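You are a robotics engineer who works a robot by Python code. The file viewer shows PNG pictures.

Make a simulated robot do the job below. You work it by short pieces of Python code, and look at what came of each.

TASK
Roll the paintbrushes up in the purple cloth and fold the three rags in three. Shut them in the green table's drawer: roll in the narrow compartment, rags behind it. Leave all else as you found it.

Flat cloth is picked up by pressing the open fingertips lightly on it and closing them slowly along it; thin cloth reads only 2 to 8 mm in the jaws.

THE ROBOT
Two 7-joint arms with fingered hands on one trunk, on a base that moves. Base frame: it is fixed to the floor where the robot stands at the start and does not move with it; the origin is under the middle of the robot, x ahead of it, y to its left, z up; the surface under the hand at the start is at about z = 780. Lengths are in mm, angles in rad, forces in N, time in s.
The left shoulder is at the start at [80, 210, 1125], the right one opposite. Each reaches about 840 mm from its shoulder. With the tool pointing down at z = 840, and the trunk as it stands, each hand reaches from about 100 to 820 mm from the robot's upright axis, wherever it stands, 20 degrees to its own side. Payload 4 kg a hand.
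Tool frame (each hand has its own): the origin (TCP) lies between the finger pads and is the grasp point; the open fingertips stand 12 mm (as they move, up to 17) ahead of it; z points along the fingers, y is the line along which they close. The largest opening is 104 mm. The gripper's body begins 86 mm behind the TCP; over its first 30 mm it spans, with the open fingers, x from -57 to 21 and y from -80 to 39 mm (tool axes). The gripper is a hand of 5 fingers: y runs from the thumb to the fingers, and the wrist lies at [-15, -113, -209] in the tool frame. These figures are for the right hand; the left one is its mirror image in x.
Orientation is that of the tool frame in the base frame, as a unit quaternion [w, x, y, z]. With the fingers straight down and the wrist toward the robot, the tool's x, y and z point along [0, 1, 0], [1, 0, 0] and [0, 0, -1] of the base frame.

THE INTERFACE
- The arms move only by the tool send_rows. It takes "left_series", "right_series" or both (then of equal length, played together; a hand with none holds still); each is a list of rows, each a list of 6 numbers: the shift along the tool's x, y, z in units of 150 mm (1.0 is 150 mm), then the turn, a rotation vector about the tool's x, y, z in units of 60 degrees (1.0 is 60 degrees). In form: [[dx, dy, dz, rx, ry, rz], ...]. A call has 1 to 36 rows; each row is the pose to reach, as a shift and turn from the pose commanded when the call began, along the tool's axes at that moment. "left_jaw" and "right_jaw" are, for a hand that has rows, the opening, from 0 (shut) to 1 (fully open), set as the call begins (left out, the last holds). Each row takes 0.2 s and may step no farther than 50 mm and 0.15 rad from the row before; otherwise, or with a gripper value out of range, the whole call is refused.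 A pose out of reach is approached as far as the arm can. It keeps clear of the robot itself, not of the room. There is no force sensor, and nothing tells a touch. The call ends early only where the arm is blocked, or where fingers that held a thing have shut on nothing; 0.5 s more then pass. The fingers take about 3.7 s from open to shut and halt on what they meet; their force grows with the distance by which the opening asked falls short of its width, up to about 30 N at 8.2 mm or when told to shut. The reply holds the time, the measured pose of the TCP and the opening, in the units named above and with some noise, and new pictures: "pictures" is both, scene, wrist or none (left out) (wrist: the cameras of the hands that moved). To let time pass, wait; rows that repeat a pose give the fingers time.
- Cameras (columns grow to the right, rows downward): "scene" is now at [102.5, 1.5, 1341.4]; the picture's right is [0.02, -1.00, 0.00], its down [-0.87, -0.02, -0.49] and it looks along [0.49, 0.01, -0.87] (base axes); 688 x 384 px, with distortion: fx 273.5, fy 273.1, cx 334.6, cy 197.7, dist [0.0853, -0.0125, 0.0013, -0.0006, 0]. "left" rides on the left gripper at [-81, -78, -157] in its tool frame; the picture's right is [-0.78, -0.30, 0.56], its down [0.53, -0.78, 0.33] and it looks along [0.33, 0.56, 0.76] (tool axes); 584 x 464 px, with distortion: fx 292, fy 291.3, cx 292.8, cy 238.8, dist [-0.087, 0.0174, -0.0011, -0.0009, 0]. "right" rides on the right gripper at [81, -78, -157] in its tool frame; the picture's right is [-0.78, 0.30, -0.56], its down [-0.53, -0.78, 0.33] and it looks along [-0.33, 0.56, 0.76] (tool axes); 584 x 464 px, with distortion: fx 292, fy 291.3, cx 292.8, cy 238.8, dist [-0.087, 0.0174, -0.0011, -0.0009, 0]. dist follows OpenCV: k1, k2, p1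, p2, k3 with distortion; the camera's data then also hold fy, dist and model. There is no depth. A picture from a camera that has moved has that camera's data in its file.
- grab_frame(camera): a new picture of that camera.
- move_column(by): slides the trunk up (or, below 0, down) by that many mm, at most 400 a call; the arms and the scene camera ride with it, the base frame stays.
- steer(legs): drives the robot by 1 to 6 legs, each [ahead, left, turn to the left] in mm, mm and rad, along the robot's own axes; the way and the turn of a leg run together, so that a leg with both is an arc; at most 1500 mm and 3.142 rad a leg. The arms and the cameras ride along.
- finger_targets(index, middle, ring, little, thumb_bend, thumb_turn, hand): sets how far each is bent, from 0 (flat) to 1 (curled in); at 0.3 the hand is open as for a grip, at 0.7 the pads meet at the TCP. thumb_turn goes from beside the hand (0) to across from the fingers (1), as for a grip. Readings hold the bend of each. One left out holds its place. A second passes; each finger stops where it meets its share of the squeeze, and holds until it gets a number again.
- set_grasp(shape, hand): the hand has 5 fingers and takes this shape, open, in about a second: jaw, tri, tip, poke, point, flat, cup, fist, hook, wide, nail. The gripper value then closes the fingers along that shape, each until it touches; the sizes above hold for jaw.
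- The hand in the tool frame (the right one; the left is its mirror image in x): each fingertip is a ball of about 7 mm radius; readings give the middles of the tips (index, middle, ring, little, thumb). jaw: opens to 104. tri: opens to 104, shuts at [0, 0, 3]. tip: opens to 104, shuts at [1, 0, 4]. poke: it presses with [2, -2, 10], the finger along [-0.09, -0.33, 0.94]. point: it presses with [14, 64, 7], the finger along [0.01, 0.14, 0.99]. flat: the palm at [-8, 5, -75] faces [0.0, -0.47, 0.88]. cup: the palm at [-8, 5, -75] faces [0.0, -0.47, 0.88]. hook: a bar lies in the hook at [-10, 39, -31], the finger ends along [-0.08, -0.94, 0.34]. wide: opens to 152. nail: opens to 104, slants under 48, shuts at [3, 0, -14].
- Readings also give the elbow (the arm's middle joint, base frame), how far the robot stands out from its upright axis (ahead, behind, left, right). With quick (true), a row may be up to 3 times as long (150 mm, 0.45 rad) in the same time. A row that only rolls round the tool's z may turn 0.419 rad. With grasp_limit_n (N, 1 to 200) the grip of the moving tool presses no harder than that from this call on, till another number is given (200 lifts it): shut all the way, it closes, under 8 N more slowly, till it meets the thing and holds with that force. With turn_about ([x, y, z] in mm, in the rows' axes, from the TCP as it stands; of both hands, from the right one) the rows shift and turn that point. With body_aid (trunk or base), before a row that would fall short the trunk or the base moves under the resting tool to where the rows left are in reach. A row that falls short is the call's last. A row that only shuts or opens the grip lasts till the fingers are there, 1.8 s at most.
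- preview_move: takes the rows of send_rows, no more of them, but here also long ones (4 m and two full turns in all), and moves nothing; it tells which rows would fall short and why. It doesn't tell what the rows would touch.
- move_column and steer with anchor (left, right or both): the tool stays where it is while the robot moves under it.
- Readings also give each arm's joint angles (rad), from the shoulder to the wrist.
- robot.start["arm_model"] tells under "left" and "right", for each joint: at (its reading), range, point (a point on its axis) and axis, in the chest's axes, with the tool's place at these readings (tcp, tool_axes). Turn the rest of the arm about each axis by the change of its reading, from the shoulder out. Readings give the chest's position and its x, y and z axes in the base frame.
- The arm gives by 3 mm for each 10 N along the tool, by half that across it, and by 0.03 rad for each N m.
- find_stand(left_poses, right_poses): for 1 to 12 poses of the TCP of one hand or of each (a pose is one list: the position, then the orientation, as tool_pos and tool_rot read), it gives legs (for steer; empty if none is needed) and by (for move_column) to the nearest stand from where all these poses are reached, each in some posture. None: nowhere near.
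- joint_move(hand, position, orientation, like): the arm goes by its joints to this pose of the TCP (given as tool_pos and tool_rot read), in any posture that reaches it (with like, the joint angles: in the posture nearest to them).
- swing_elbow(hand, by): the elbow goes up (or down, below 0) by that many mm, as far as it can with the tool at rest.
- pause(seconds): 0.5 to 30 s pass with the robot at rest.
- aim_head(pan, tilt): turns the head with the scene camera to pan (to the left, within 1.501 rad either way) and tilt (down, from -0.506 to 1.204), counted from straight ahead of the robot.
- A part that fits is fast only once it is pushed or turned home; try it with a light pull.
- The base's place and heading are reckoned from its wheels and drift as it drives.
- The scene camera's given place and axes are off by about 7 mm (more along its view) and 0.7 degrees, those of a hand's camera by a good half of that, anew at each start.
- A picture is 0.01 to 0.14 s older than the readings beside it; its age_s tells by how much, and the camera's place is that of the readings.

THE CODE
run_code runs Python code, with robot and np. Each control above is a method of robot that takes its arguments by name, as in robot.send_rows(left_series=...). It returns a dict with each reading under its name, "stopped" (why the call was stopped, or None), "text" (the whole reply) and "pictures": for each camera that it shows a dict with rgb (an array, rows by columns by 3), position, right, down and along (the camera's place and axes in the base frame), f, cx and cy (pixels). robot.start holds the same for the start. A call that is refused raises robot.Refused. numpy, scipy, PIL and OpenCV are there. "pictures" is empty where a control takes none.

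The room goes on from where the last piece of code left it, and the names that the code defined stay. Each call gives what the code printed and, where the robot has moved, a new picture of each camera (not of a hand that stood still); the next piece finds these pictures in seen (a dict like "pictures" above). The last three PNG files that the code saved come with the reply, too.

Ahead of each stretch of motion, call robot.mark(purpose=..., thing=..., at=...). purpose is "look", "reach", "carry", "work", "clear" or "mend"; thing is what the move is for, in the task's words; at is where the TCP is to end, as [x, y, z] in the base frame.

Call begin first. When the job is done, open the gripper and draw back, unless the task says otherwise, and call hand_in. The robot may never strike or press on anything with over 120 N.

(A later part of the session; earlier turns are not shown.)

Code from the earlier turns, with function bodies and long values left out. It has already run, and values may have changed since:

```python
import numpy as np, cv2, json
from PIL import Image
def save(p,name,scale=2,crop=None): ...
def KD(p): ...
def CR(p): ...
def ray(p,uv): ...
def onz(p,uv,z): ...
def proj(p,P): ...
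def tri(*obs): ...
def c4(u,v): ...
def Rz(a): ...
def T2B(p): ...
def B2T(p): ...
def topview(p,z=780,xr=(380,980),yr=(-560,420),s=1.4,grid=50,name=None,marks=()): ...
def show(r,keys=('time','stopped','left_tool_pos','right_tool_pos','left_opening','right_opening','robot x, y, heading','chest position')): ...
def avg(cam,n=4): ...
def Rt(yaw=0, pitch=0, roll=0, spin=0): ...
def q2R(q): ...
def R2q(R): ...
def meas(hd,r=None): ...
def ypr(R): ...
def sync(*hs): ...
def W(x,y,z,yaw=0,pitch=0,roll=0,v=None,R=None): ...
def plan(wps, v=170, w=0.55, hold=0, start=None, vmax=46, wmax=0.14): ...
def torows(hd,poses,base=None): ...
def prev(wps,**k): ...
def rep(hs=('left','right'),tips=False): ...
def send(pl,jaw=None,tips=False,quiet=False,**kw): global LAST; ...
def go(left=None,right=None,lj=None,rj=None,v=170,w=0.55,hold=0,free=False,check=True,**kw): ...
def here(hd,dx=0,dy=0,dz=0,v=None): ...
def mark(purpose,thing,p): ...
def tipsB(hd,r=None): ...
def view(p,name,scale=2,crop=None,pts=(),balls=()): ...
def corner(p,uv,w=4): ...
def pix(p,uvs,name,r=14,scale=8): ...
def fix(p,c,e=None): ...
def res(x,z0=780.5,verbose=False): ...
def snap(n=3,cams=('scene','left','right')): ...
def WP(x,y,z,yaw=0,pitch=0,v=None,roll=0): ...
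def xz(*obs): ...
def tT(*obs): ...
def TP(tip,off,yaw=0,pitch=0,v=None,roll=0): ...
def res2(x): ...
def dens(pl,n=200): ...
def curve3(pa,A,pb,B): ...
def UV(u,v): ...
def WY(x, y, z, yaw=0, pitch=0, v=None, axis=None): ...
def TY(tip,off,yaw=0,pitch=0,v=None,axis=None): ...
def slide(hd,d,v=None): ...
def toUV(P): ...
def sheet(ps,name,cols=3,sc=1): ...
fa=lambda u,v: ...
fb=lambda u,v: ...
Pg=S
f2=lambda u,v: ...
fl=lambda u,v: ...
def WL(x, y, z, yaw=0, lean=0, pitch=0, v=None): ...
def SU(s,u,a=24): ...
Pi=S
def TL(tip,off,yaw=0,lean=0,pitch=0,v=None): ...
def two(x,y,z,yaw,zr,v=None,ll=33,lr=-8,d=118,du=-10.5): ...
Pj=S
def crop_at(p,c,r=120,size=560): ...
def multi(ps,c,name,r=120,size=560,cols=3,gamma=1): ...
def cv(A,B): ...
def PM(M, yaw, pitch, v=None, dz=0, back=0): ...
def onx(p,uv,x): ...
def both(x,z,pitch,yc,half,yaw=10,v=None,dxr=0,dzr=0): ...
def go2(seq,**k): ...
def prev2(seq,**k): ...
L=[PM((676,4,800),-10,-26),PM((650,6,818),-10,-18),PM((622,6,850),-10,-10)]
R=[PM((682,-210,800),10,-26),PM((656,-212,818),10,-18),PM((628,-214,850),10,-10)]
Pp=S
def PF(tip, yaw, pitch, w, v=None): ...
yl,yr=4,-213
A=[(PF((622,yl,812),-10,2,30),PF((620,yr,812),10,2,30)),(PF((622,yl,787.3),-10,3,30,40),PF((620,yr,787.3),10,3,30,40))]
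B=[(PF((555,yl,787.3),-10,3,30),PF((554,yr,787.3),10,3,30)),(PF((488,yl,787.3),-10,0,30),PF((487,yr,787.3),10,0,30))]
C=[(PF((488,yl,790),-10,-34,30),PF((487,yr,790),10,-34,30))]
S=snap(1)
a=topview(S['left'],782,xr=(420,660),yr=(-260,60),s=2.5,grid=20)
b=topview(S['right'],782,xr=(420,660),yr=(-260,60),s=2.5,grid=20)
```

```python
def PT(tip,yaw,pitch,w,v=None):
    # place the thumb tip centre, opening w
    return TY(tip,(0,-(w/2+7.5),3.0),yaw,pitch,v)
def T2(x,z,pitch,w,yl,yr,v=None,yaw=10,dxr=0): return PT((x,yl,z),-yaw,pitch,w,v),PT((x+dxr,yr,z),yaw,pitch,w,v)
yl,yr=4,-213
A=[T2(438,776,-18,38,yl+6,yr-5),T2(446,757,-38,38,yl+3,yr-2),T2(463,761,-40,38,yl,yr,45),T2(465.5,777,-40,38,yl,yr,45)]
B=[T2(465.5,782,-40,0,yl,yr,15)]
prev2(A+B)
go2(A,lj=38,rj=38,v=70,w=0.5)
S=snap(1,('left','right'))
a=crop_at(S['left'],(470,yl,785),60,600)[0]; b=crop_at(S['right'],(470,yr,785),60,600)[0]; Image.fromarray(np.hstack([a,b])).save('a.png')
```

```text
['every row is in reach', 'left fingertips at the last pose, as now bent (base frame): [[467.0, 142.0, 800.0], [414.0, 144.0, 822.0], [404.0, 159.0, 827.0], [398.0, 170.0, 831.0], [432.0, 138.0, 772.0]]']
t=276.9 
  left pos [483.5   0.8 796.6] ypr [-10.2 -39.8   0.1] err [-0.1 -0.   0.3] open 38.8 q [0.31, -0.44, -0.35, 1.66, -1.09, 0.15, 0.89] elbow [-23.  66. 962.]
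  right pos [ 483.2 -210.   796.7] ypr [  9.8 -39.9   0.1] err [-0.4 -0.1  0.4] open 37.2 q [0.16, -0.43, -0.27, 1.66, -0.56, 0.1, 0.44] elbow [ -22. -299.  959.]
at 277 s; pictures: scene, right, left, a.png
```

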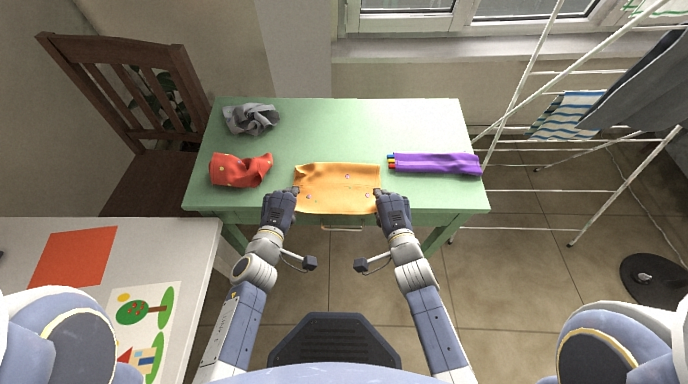

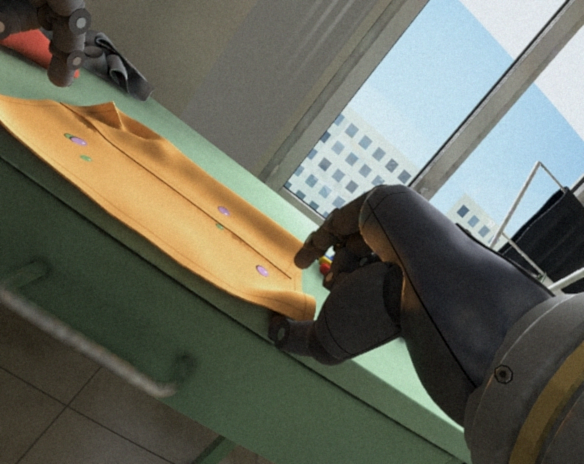

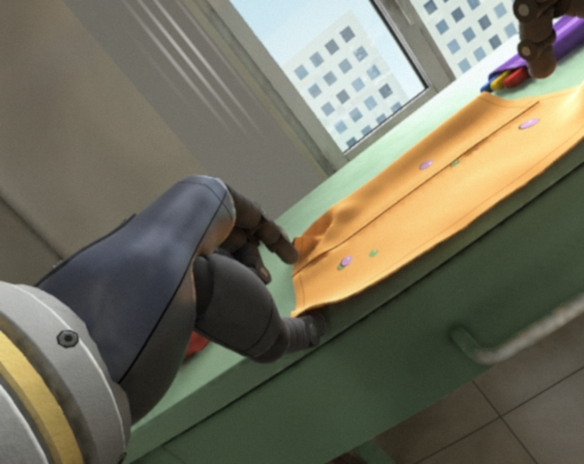

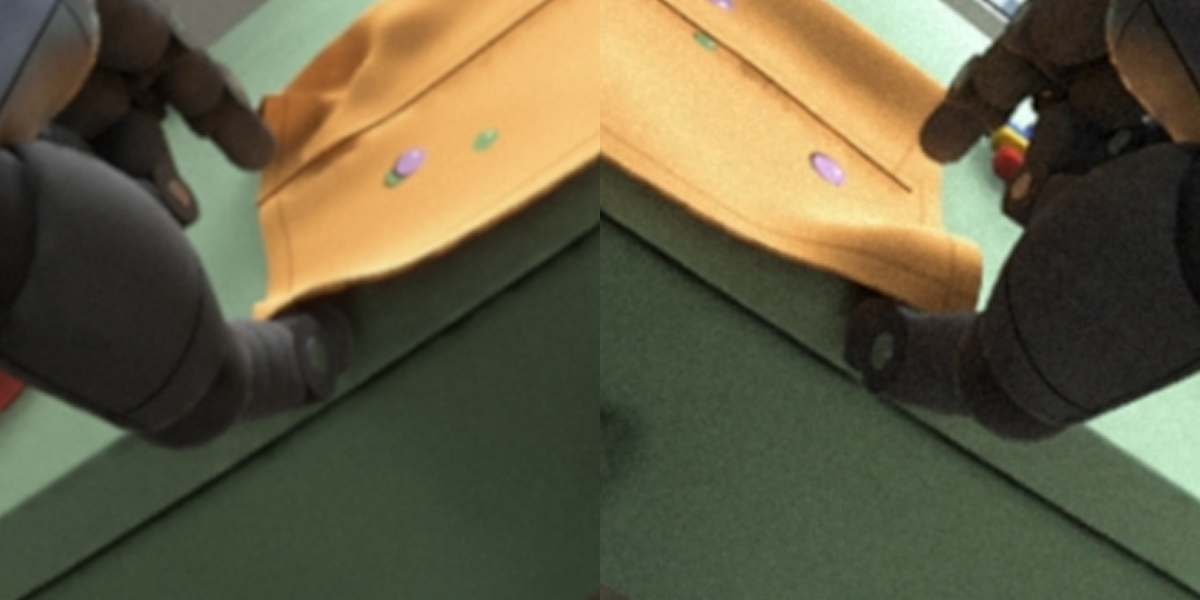

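```python
B=[T2(465.5,782,-40,0,yl,yr,15,dxr=-1)]
go2(B,lj=0,rj=0,hold=1,tips=True)
S=snap(1,('left','right'))
a=crop_at(S['left'],(470,yl,785),60,600)[0]; b=crop_at(S['right'],(470,yr,785),60,600)[0]; Image.fromarray(np.hstack([a,b])).save('a.png')
```

```text
t=278.8 
  left pos [468.7   2.8 789.4] ypr [-10.2 -39.8   0.1] err [-0.6 -0.5  0.3] open 0.0 q [0.37, -0.5, -0.35, 1.66, -1.06, 0.22, 0.83] elbow [-33.  52. 970.]
    tips [[-2.0, 5.4, 4.8], [6.8, -4.3, -46.8], [24.6, -7.2, -55.3], [35.4, -7.8, -61.5], [0.5, -8.5, 5.4]] bend [0.67, 0.93, 0.95, 0.96, 0.7, 1.0]
  right pos [ 467.7 -212.6  789.1] ypr [  9.8 -39.9   0.1] err [-0.6 -0.3 -0. ] open 0.0 q [0.18, -0.48, -0.26, 1.66, -0.56, 0.15, 0.42] elbow [ -34. -294.  966.]
    tips [[1.7, 4.9, 3.6], [-9.4, -3.0, -47.8], [-25.1, -7.0, -55.3], [-36.2, -9.2, -62.0], [-0.4, -10.1, 3.4]] bend [0.7, 0.93, 0.95, 0.96, 0.7, 1.0]
at 280 s; pictures: scene, right, left, a.png
```

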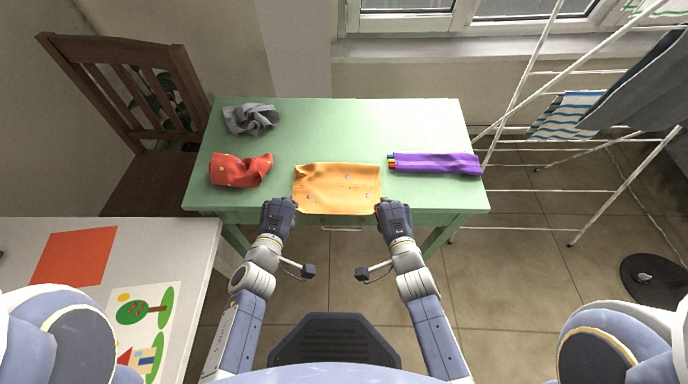

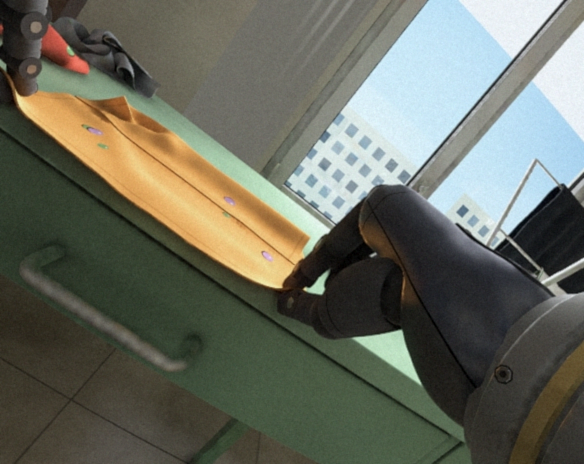

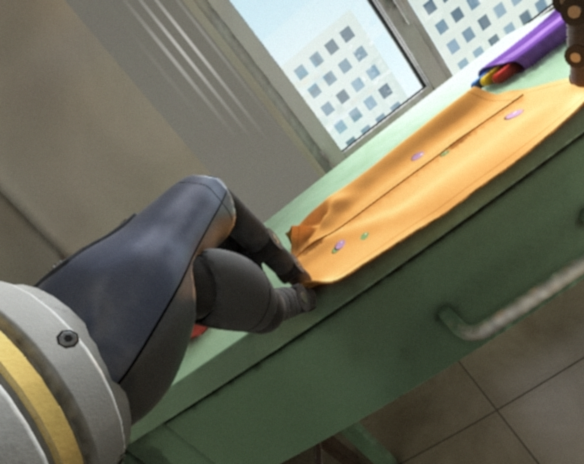

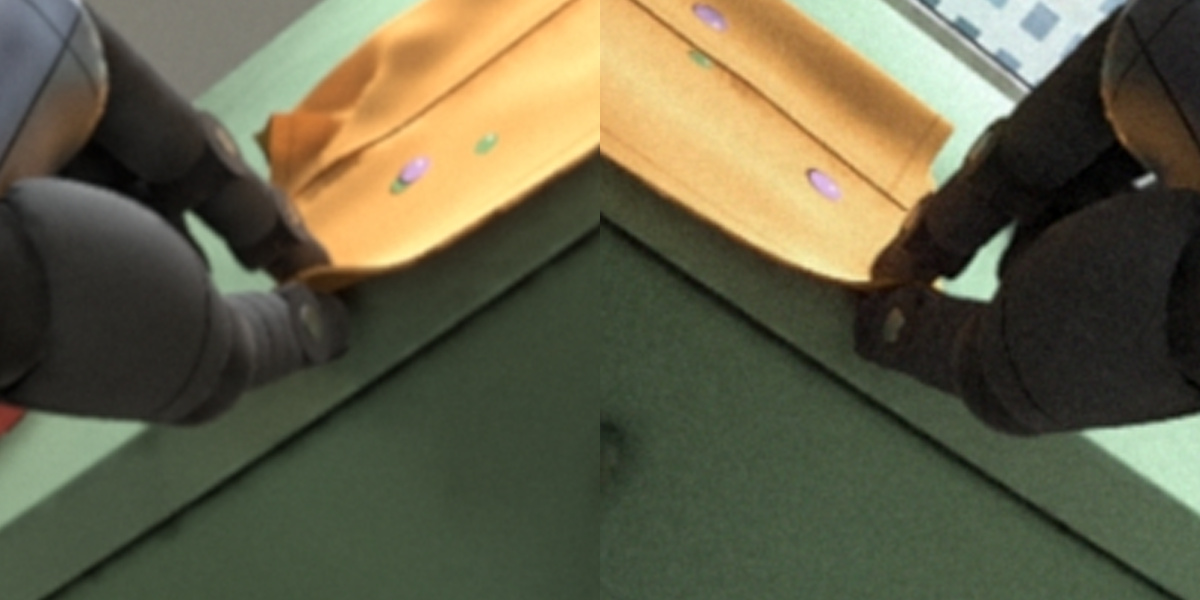

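```python
yc,h=-104.6,107.3
seq=[both(480,811,-33,yc,h),both(502,835,-22,yc,h),both(535,845,-8,yc,h),both(566,835,6,yc,h),both(586,818,15,yc,h),both(594,804,20,yc,h)]
prev2(seq)
mark('work','orange rag',(594,yc+h,804))
go2(seq,v=75,w=0.5)
S=snap(1)
view(S['left'],'a.png',1.5); view(S['right'],'b.png',1.5)
a=topview(S['left'],786,xr=(460,680),yr=(-260,60),s=2.5,grid=20);b=topview(S['right'],786,xr=(460,680),yr=(-260,60),s=2.5,grid=20)
Image.fromarray(np.hstack([a,b])).save('c.png')
```

```text
['every row is in reach', 'left fingertips at the last pose, as now bent (base frame): [[571.0, 174.0, 802.0], [582.0, 185.0, 858.0], [579.0, 202.0, 866.0], [580.0, 213.0, 872.0], [559.0, 175.0, 807.0]]']
t=283.1 
  left pos [594.1   1.7 807.8] ypr [-10.1  20.1   0.1] err [-1.  -0.8  0.5] open 0.0 q [-0.56, 0.7, 0.69, 1.14, -0.36, -1.42, -0.24] elbow [267.  -3. 986.]
  right pos [ 594.2 -212.4  807.7] ypr [10.2 19.7 -0. ] err [-1.  -0.7  0.4] open 0.0 q [-0.34, 0.63, 0.26, 1.15, -0.13, -1.45, -0.09] elbow [ 268. -258.  970.]
at 283 s; pictures: scene, right, left, a.png, b.png, c.png
```

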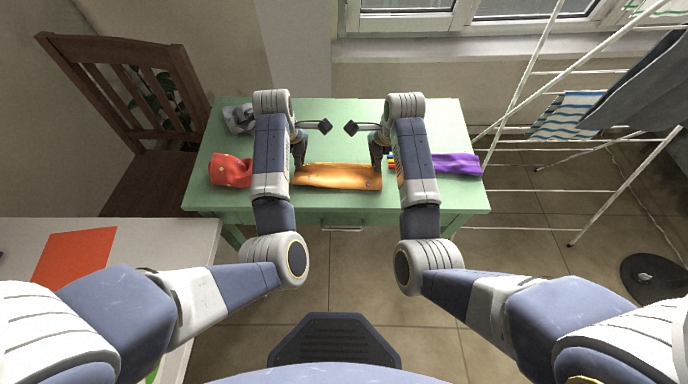

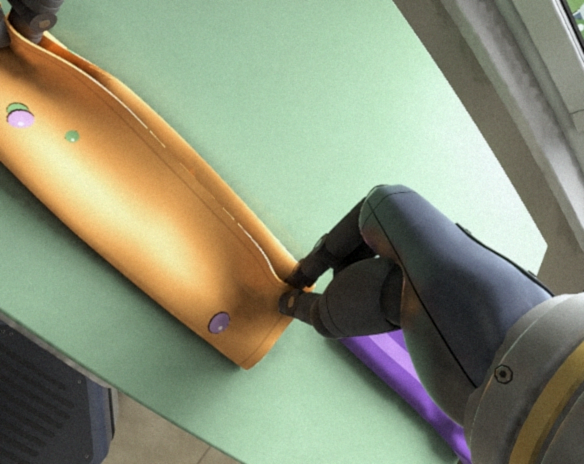

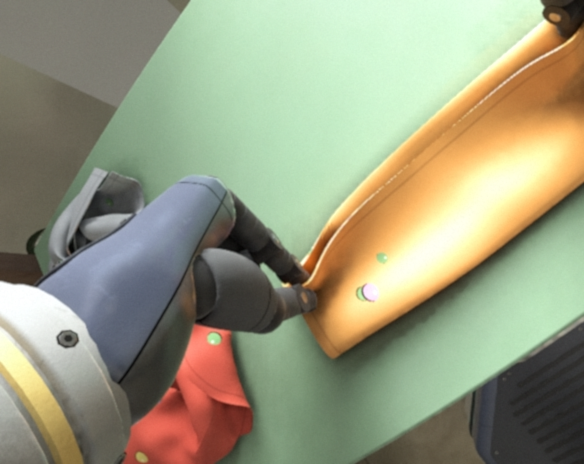

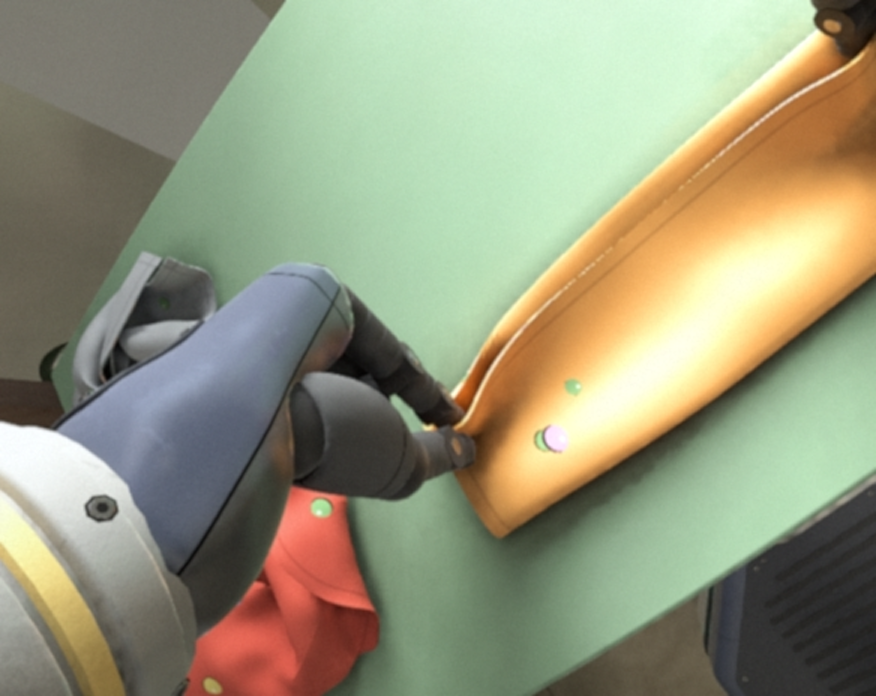

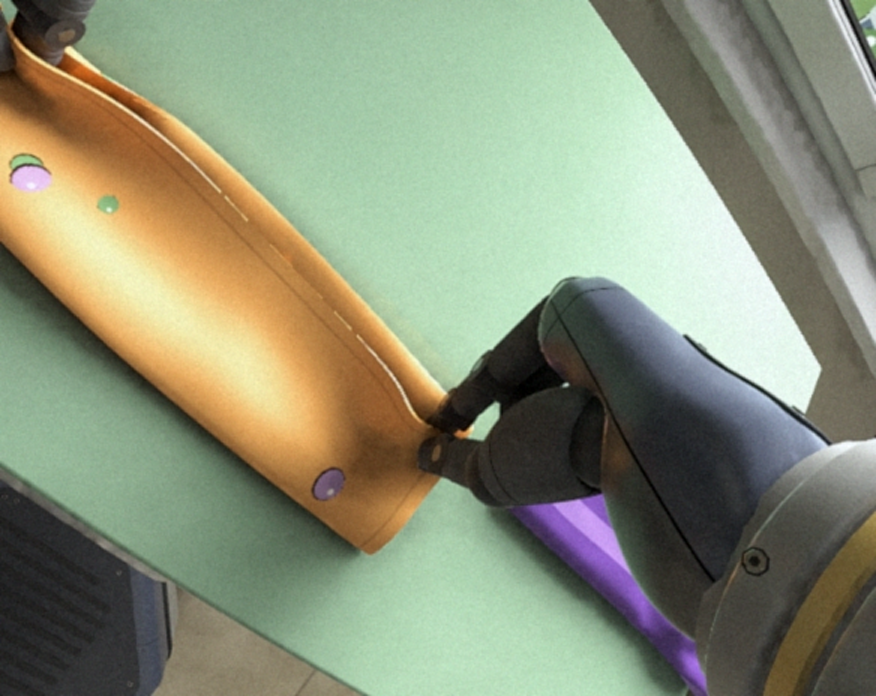

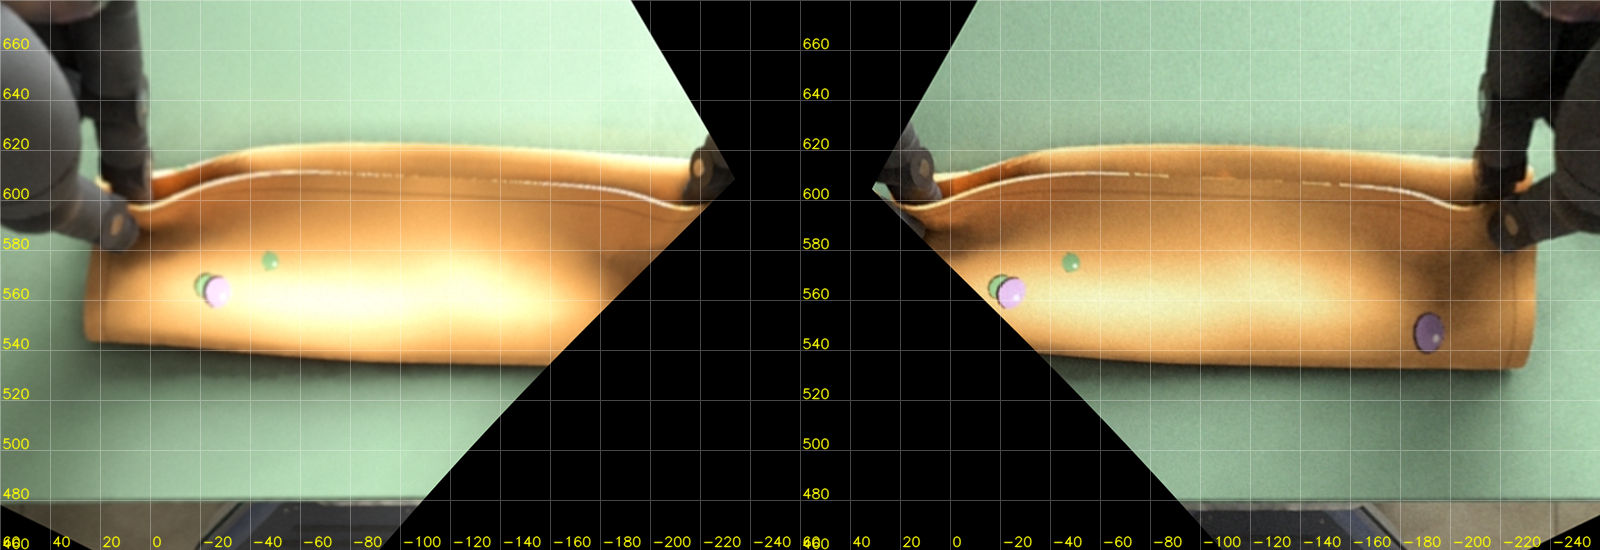

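```python
mark('clear','orange rag',(615,10,860))
go(left=[here('left',dx=3,dz=2)],right=[here('right',dx=3,dz=2)],lj=20,rj=20,hold=1,quiet=True)
L=[PM((610,8,810),-10,18),PM((620,20,835),-10,10),PM((590,40,880),-10,0)]
R=[PM((610,-216,810),10,18),PM((616,-220,835),10,10),PM((590,-222,860),10,0)]
go(left=L,right=R,v=80,w=0.45)
S=snap(1); Pq=S
view(S['left'],'a.png',1.5); view(S['right'],'b.png',1.5)
a=topview(S['left'],790,xr=(460,680),yr=(-260,60),s=2.5,grid=20);b=topview(S['right'],790,xr=(460,680),yr=(-260,60),s=2.5,grid=20)
Image.fromarray(np.hstack([a,b])).save('c.png')
```

```text
t=286.0 
  left pos [589.1  39.2 884.4] ypr [-10.2  -0.    0.2] err [-0.9 -0.8  0.9] open 21.7 q [-0.65, 0.51, 0.76, 1.62, -0.15, -1.38, -0.35] elbow [218.  13. 957.]
  right pos [ 588.9 -222.3  863.7] ypr [10.  -0.1 -0.1] err [-1.1 -0.3  0.2] open 19.8 q [-0.37, 0.4, 0.27, 1.58, -0.05, -1.32, -0.09] elbow [ 209. -275.  941.]
at 286 s; pictures: scene, right, left, a.png, b.png, c.png
```

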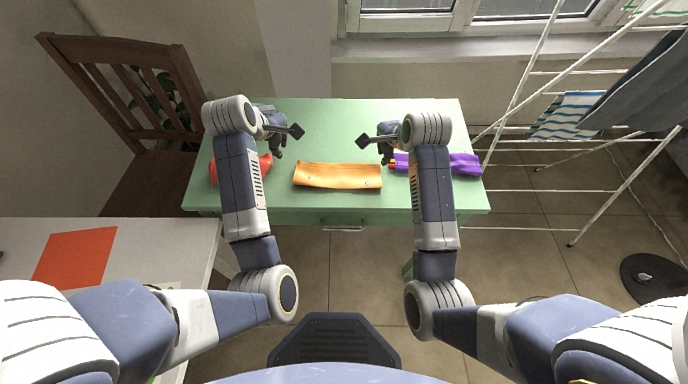

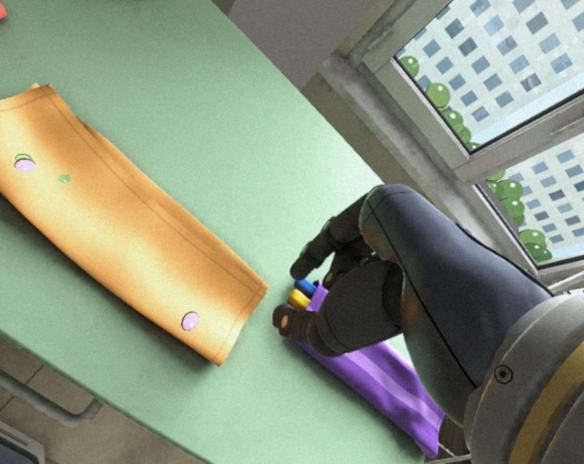

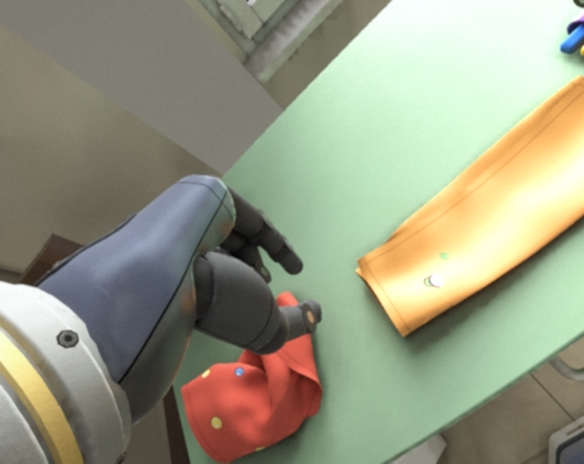

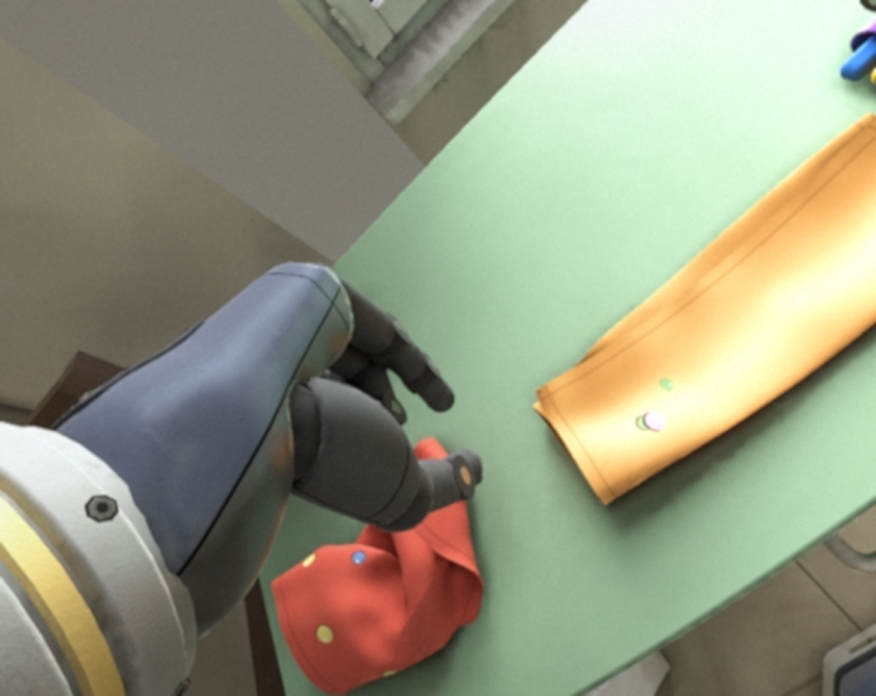

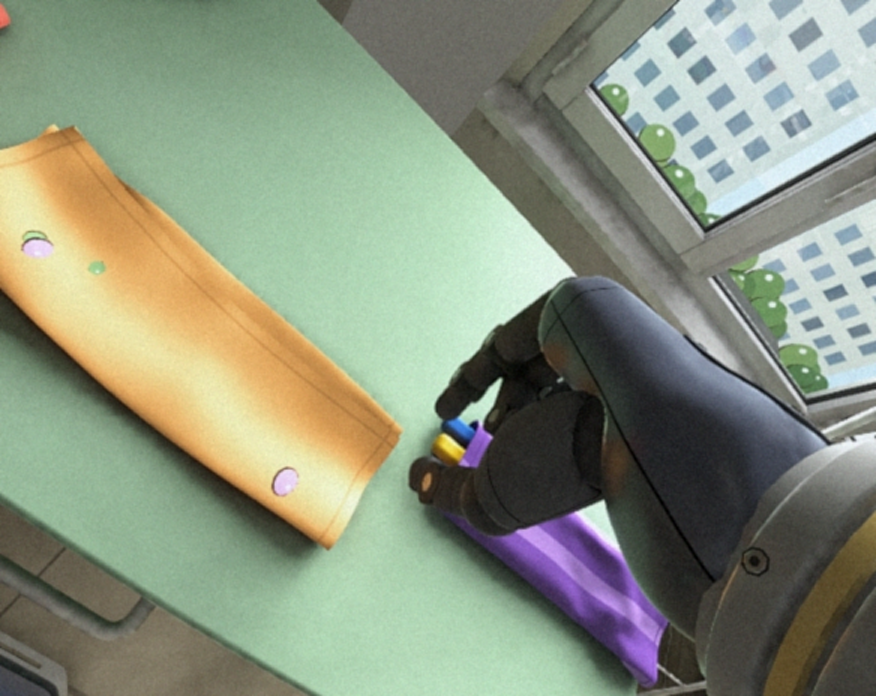

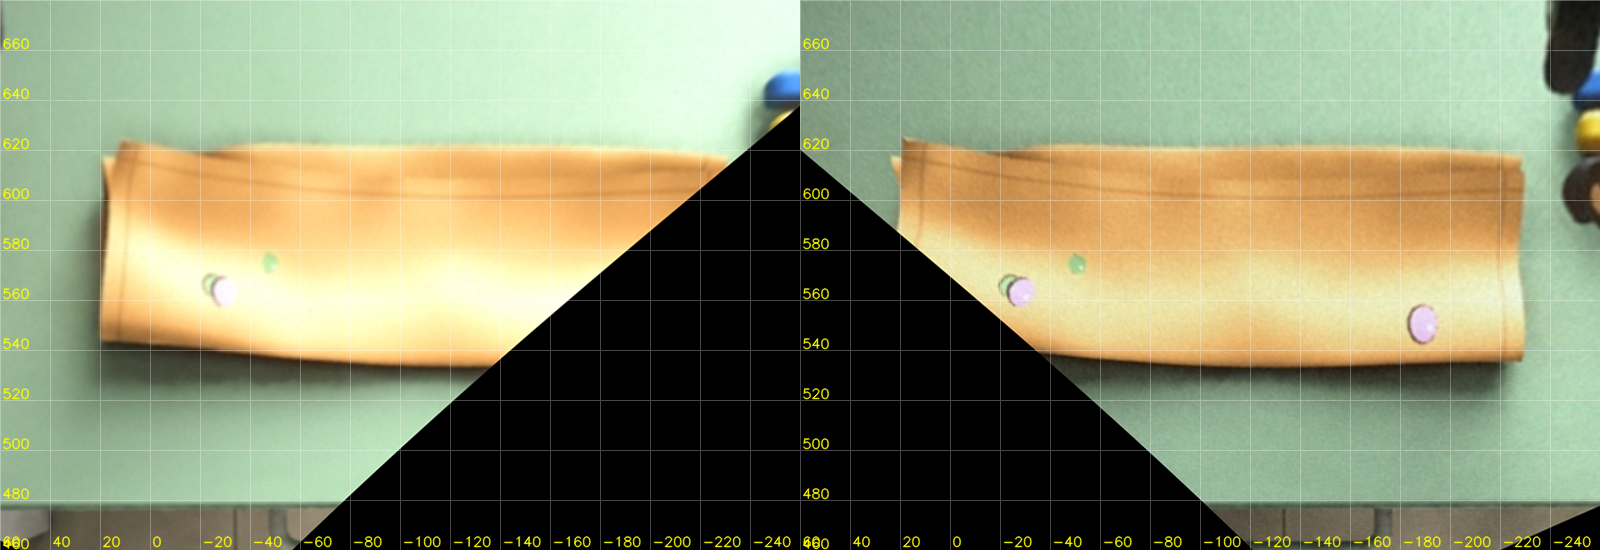

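```python
f15=lambda u,v:((u+.5)/1.5-.5,(v+.5)/1.5-.5)
print('purple dot L',tT((S['left'],f15(652,422)),(S['right'],f15(37,247))))
print('green dot',tT((S['left'],f15(667,385)),(S['right'],f15(96,268))))
print('top flap L corner',tT((S['left'],f15(538,392)),(S['right'],f15(76,127))))
print('inner fold L end',tT((S['left'],f15(534,406)),(S['right'],f15(54,125))))
print('purple dot R',tT((S['right'],f15(286,482)),(S['scene'],(366,182))))
fr=multi([S['left'],S['scene'],Pp['left']],(595,170,795),'a.png',r=115,size=600,gamma=0.8)
fg=multi([Pp['left'],S['scene'],Pj['left'],Pj['right'],Pi['left'],Pg['left']],(800,185,795),'b.png',r=115,size=600,gamma=0.8)
```

```text
purple dot L (array([563.1, -28.4, 790.5]), [0.1, 0.1])
green dot (array([575.7, -48.5, 784.3]), [0.1, 0.1])
top flap L corner (array([617.4,   9.2, 801. ]), [1.1, 1.1])
inner fold L end (array([612.6,  16.9, 797.8]), [0.3, 0.3])
purple dot R (array([ 547.5, -186.7,  800.7]), [1.4, 1.4])
at 286 s; pictures: a.png, b.png
```

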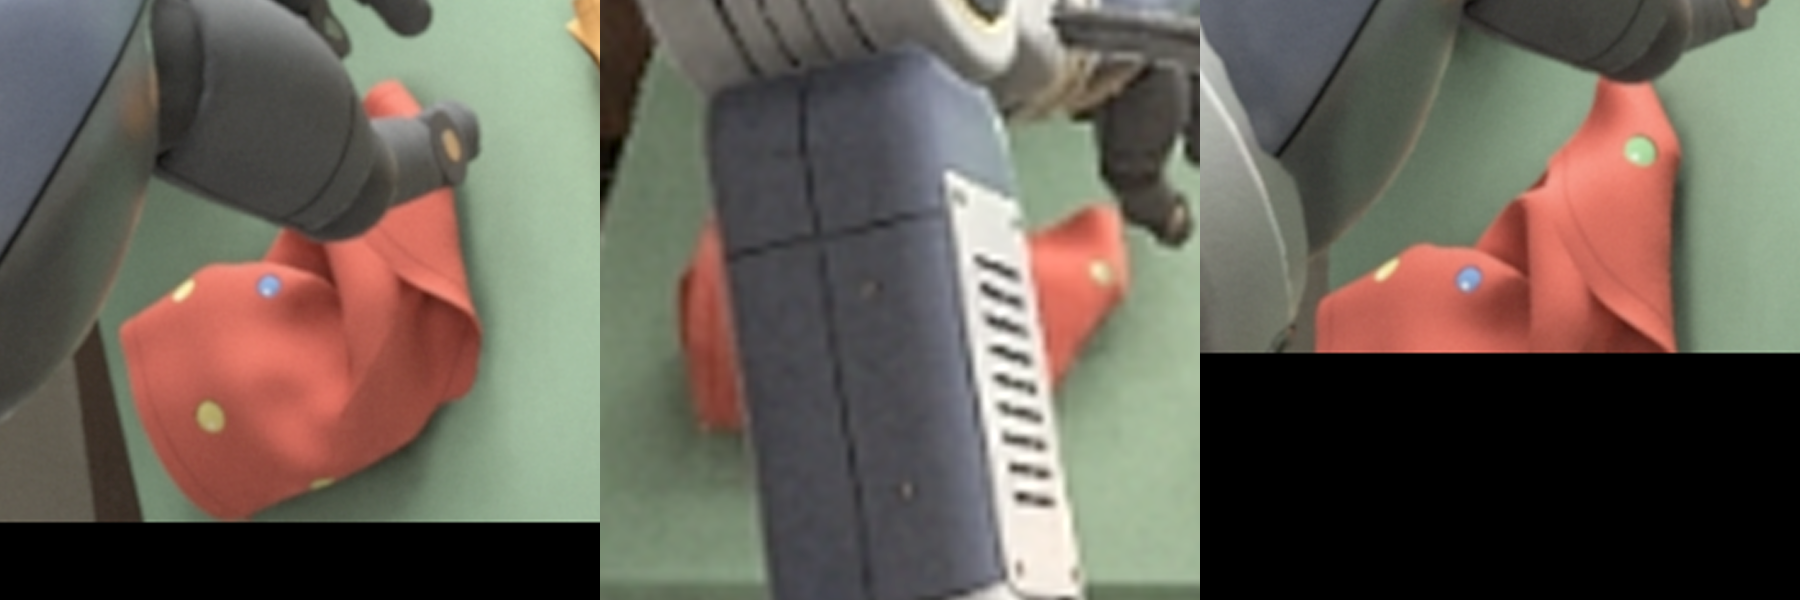

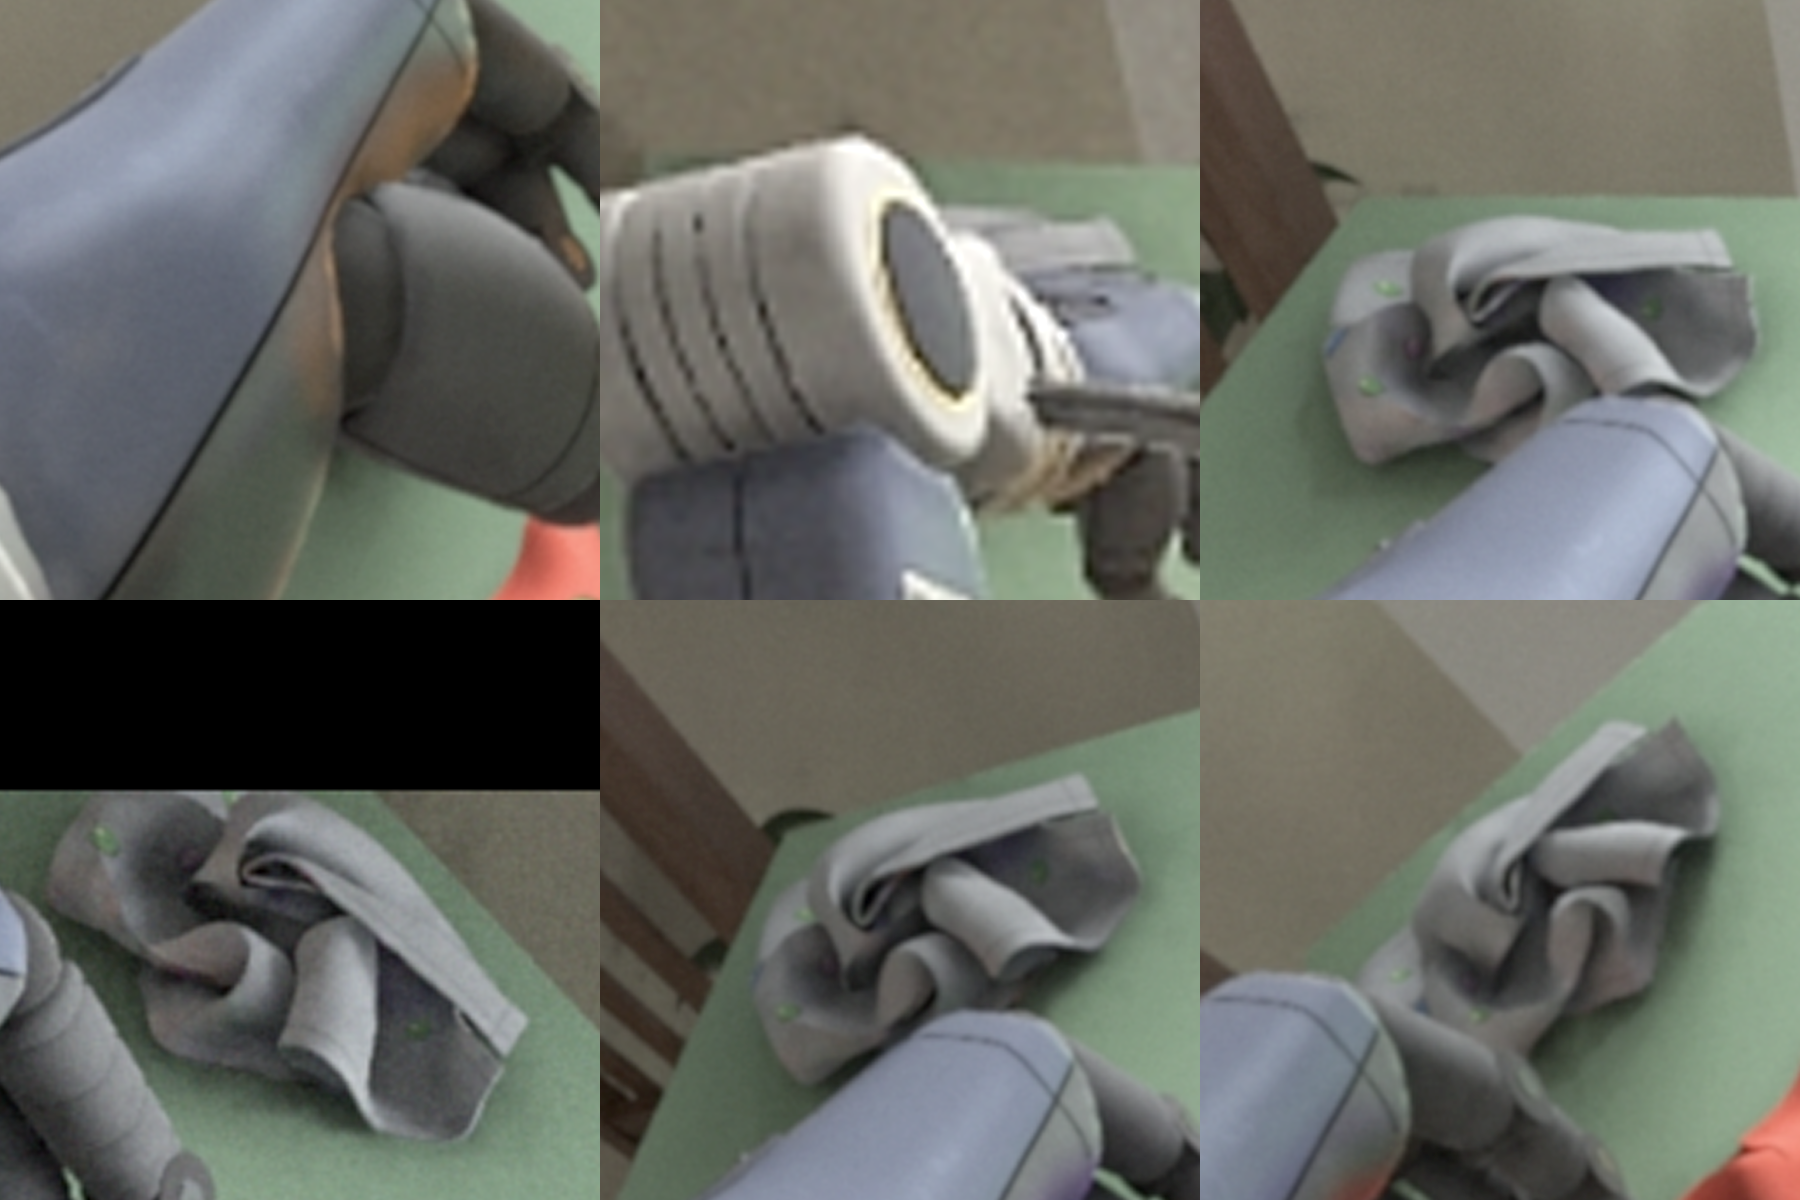

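```python
yl,yr=1,-211
mark('reach','orange rag',(555,yl,792))
def F2(xl,xr,z,pitch,w,yl,yr,v=None,yaw=10): return PF((xl,yl,z),-yaw,pitch,w,v),PF((xr,yr,z),yaw,pitch,w,v)
A=[F2(567,560,822,-4,22,yl,yr),F2(569,562,789.3,-3,22,yl,yr,50)]
go2(A,lj=22,rj=22,v=110,tips=True)
go2([F2(568,561,789.3,-6,0,yl,yr,13)],lj=0,rj=0,hold=2,grasp_limit_n=10,tips=True)
S=snap(1)
view(S['left'],'a.png',2); view(S['right'],'b.png',2)
```

```text
t=287.9 
  left pos [550.    2.9 793.1] ypr [-9.8 -3.1 -0. ] err [-0.6 -1.3  0.8] open 22.4 q [-0.86, 0.19, 0.75, 1.6, -0.07, -1.03, -0.09] elbow [136.  63. 928.]
    tips [[-1.5, 16.8, 3.5], [7.9, -4.1, -46.9], [25.0, -7.0, -55.0], [36.7, -7.9, -61.8], [0.0, -19.2, 3.0]] bend [0.62, 0.93, 0.95, 0.96, 0.61, 1.0]
  right pos [ 542.9 -214.1  793.9] ypr [10.  -3.1 -0.1] err [-0.7  0.2  1.6] open 21.3 q [-0.43, 0.13, 0.24, 1.62, -0.04, -1.04, 0.01] elbow [ 134. -303.  925.]
    tips [[0.1, 17.1, 4.1], [-8.4, -3.8, -47.4], [-25.3, -7.4, -56.1], [-36.2, -7.1, -61.6], [-0.3, -18.8, 3.3]] bend [0.62, 0.93, 0.95, 0.96, 0.62, 1.0]
t=289.6 
  left pos [560.    1.8 793.6] ypr [-9.9 -6.1  0. ] err [-0.3 -0.6  1.1] open 0.0 q [-0.85, 0.19, 0.75, 1.58, -0.06, -0.96, -0.09] elbow [135.  64. 928.]
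    tips [[-1.7, 6.2, 4.8], [8.3, -4.3, -50.0], [24.9, -6.7, -58.7], [36.0, -7.9, -65.3], [-0.5, -8.3, 4.2]] bend [0.67, 0.95, 0.97, 0.98, 0.7, 1.0]
  right pos [ 553.1 -212.   794.7] ypr [10.1 -6.1  0.1] err [-0.1  0.4  2.2] open 0.0 q [-0.43, 0.12, 0.24, 1.61, -0.03, -0.97, 0.01] elbow [ 133. -303.  925.]
    tips [[1.6, 2.5, 4.4], [-7.6, -3.7, -49.2], [-24.7, -7.0, -56.4], [-36.0, -8.6, -63.4], [-1.6, -5.8, 4.4]] bend [0.7, 0.94, 0.96, 0.97, 0.7, 1.0]
at 290 s; pictures: scene, right, left, a.png, b.png
```

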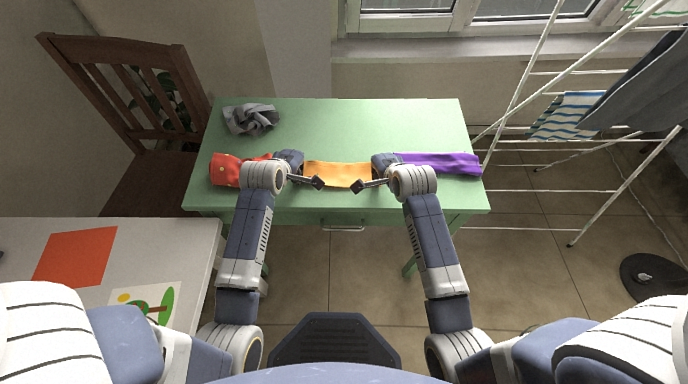

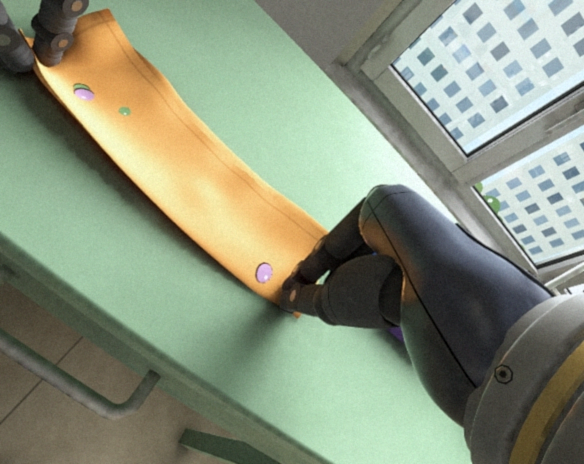

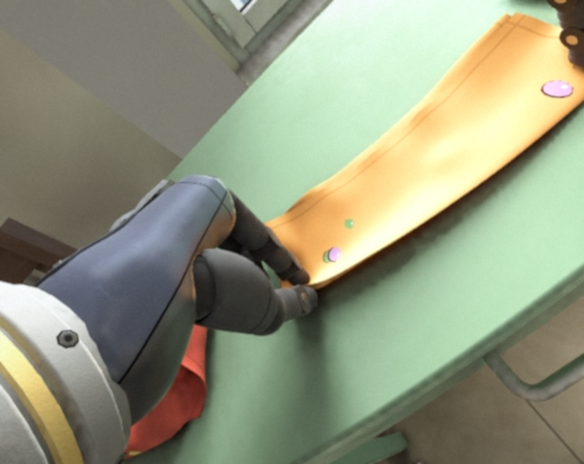

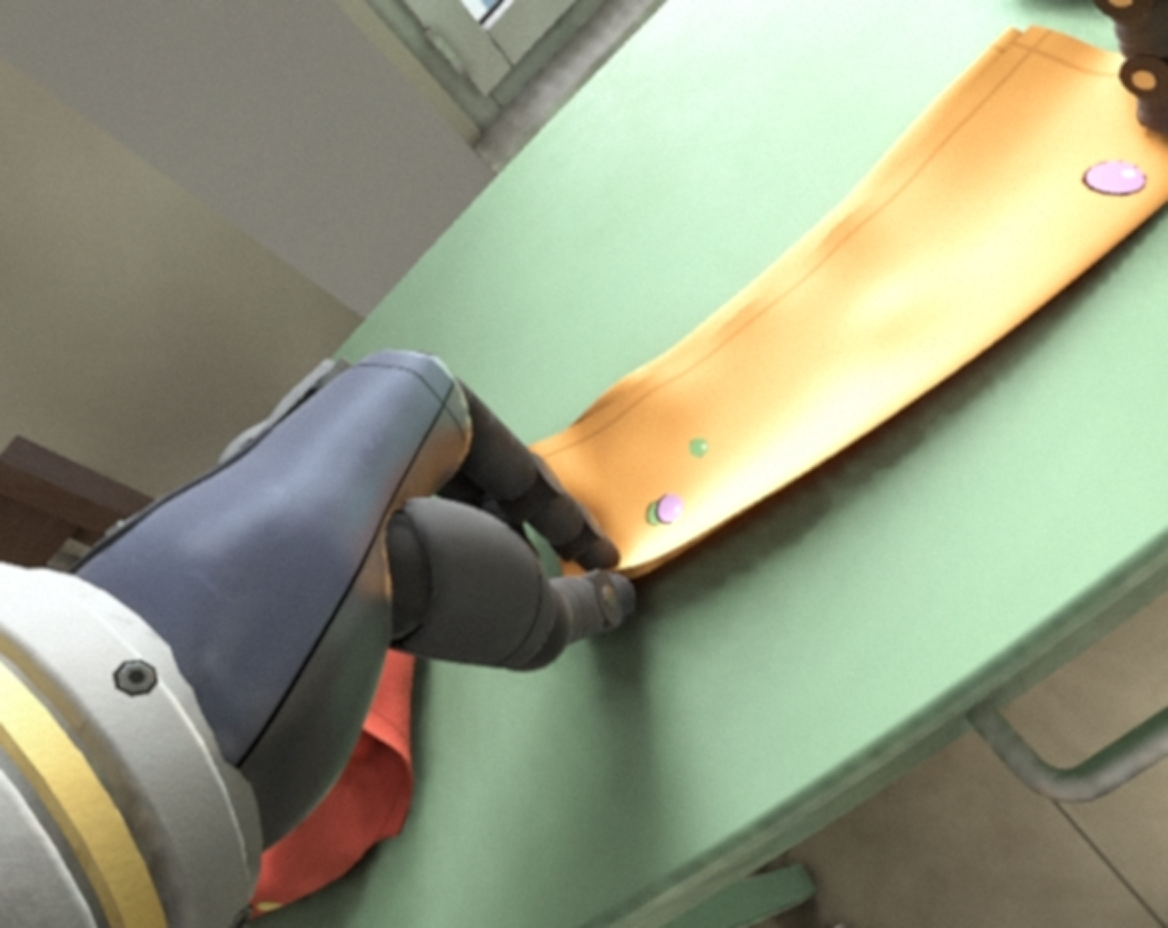

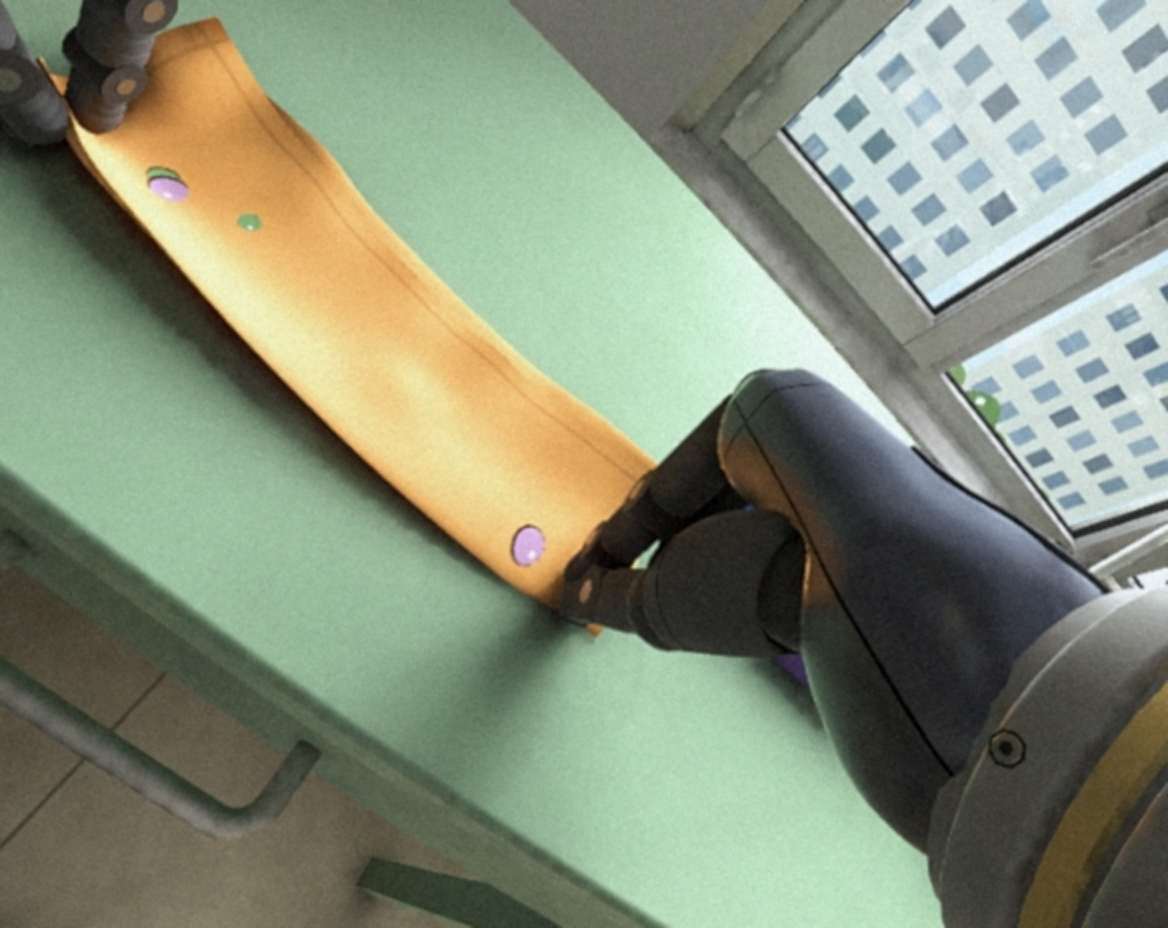

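```python
mark('mend','orange rag',(548,yr,793))
go(right=[here('right',dz=14),PT((524,yr-3,800),10,-9,32,40)],rj=32,v=50,hold=1)
S=snap(1,('left','right'))
a=crop_at(S['left'],(550,yr,790),50,600)[0]; b=crop_at(S['right'],(550,yr,790),50,600)[0]; Image.fromarray(np.hstack([a,b])).save('a.png')
topview(S['right'],790,xr=(480,660),yr=(-260,60),s=3,grid=20,name='b.png');
```

```text
t=290.9 
  right pos [ 546.1 -209.5  806.7] ypr [10.  -9.   0.1] err [-0.3  0.5  0.1] open 30.4 q [-0.44, 0.07, 0.23, 1.68, -0.04, -0.94, 0.04] elbow [ 119. -310.  924.]
at 291 s; pictures: scene, right, a.png, b.png
```

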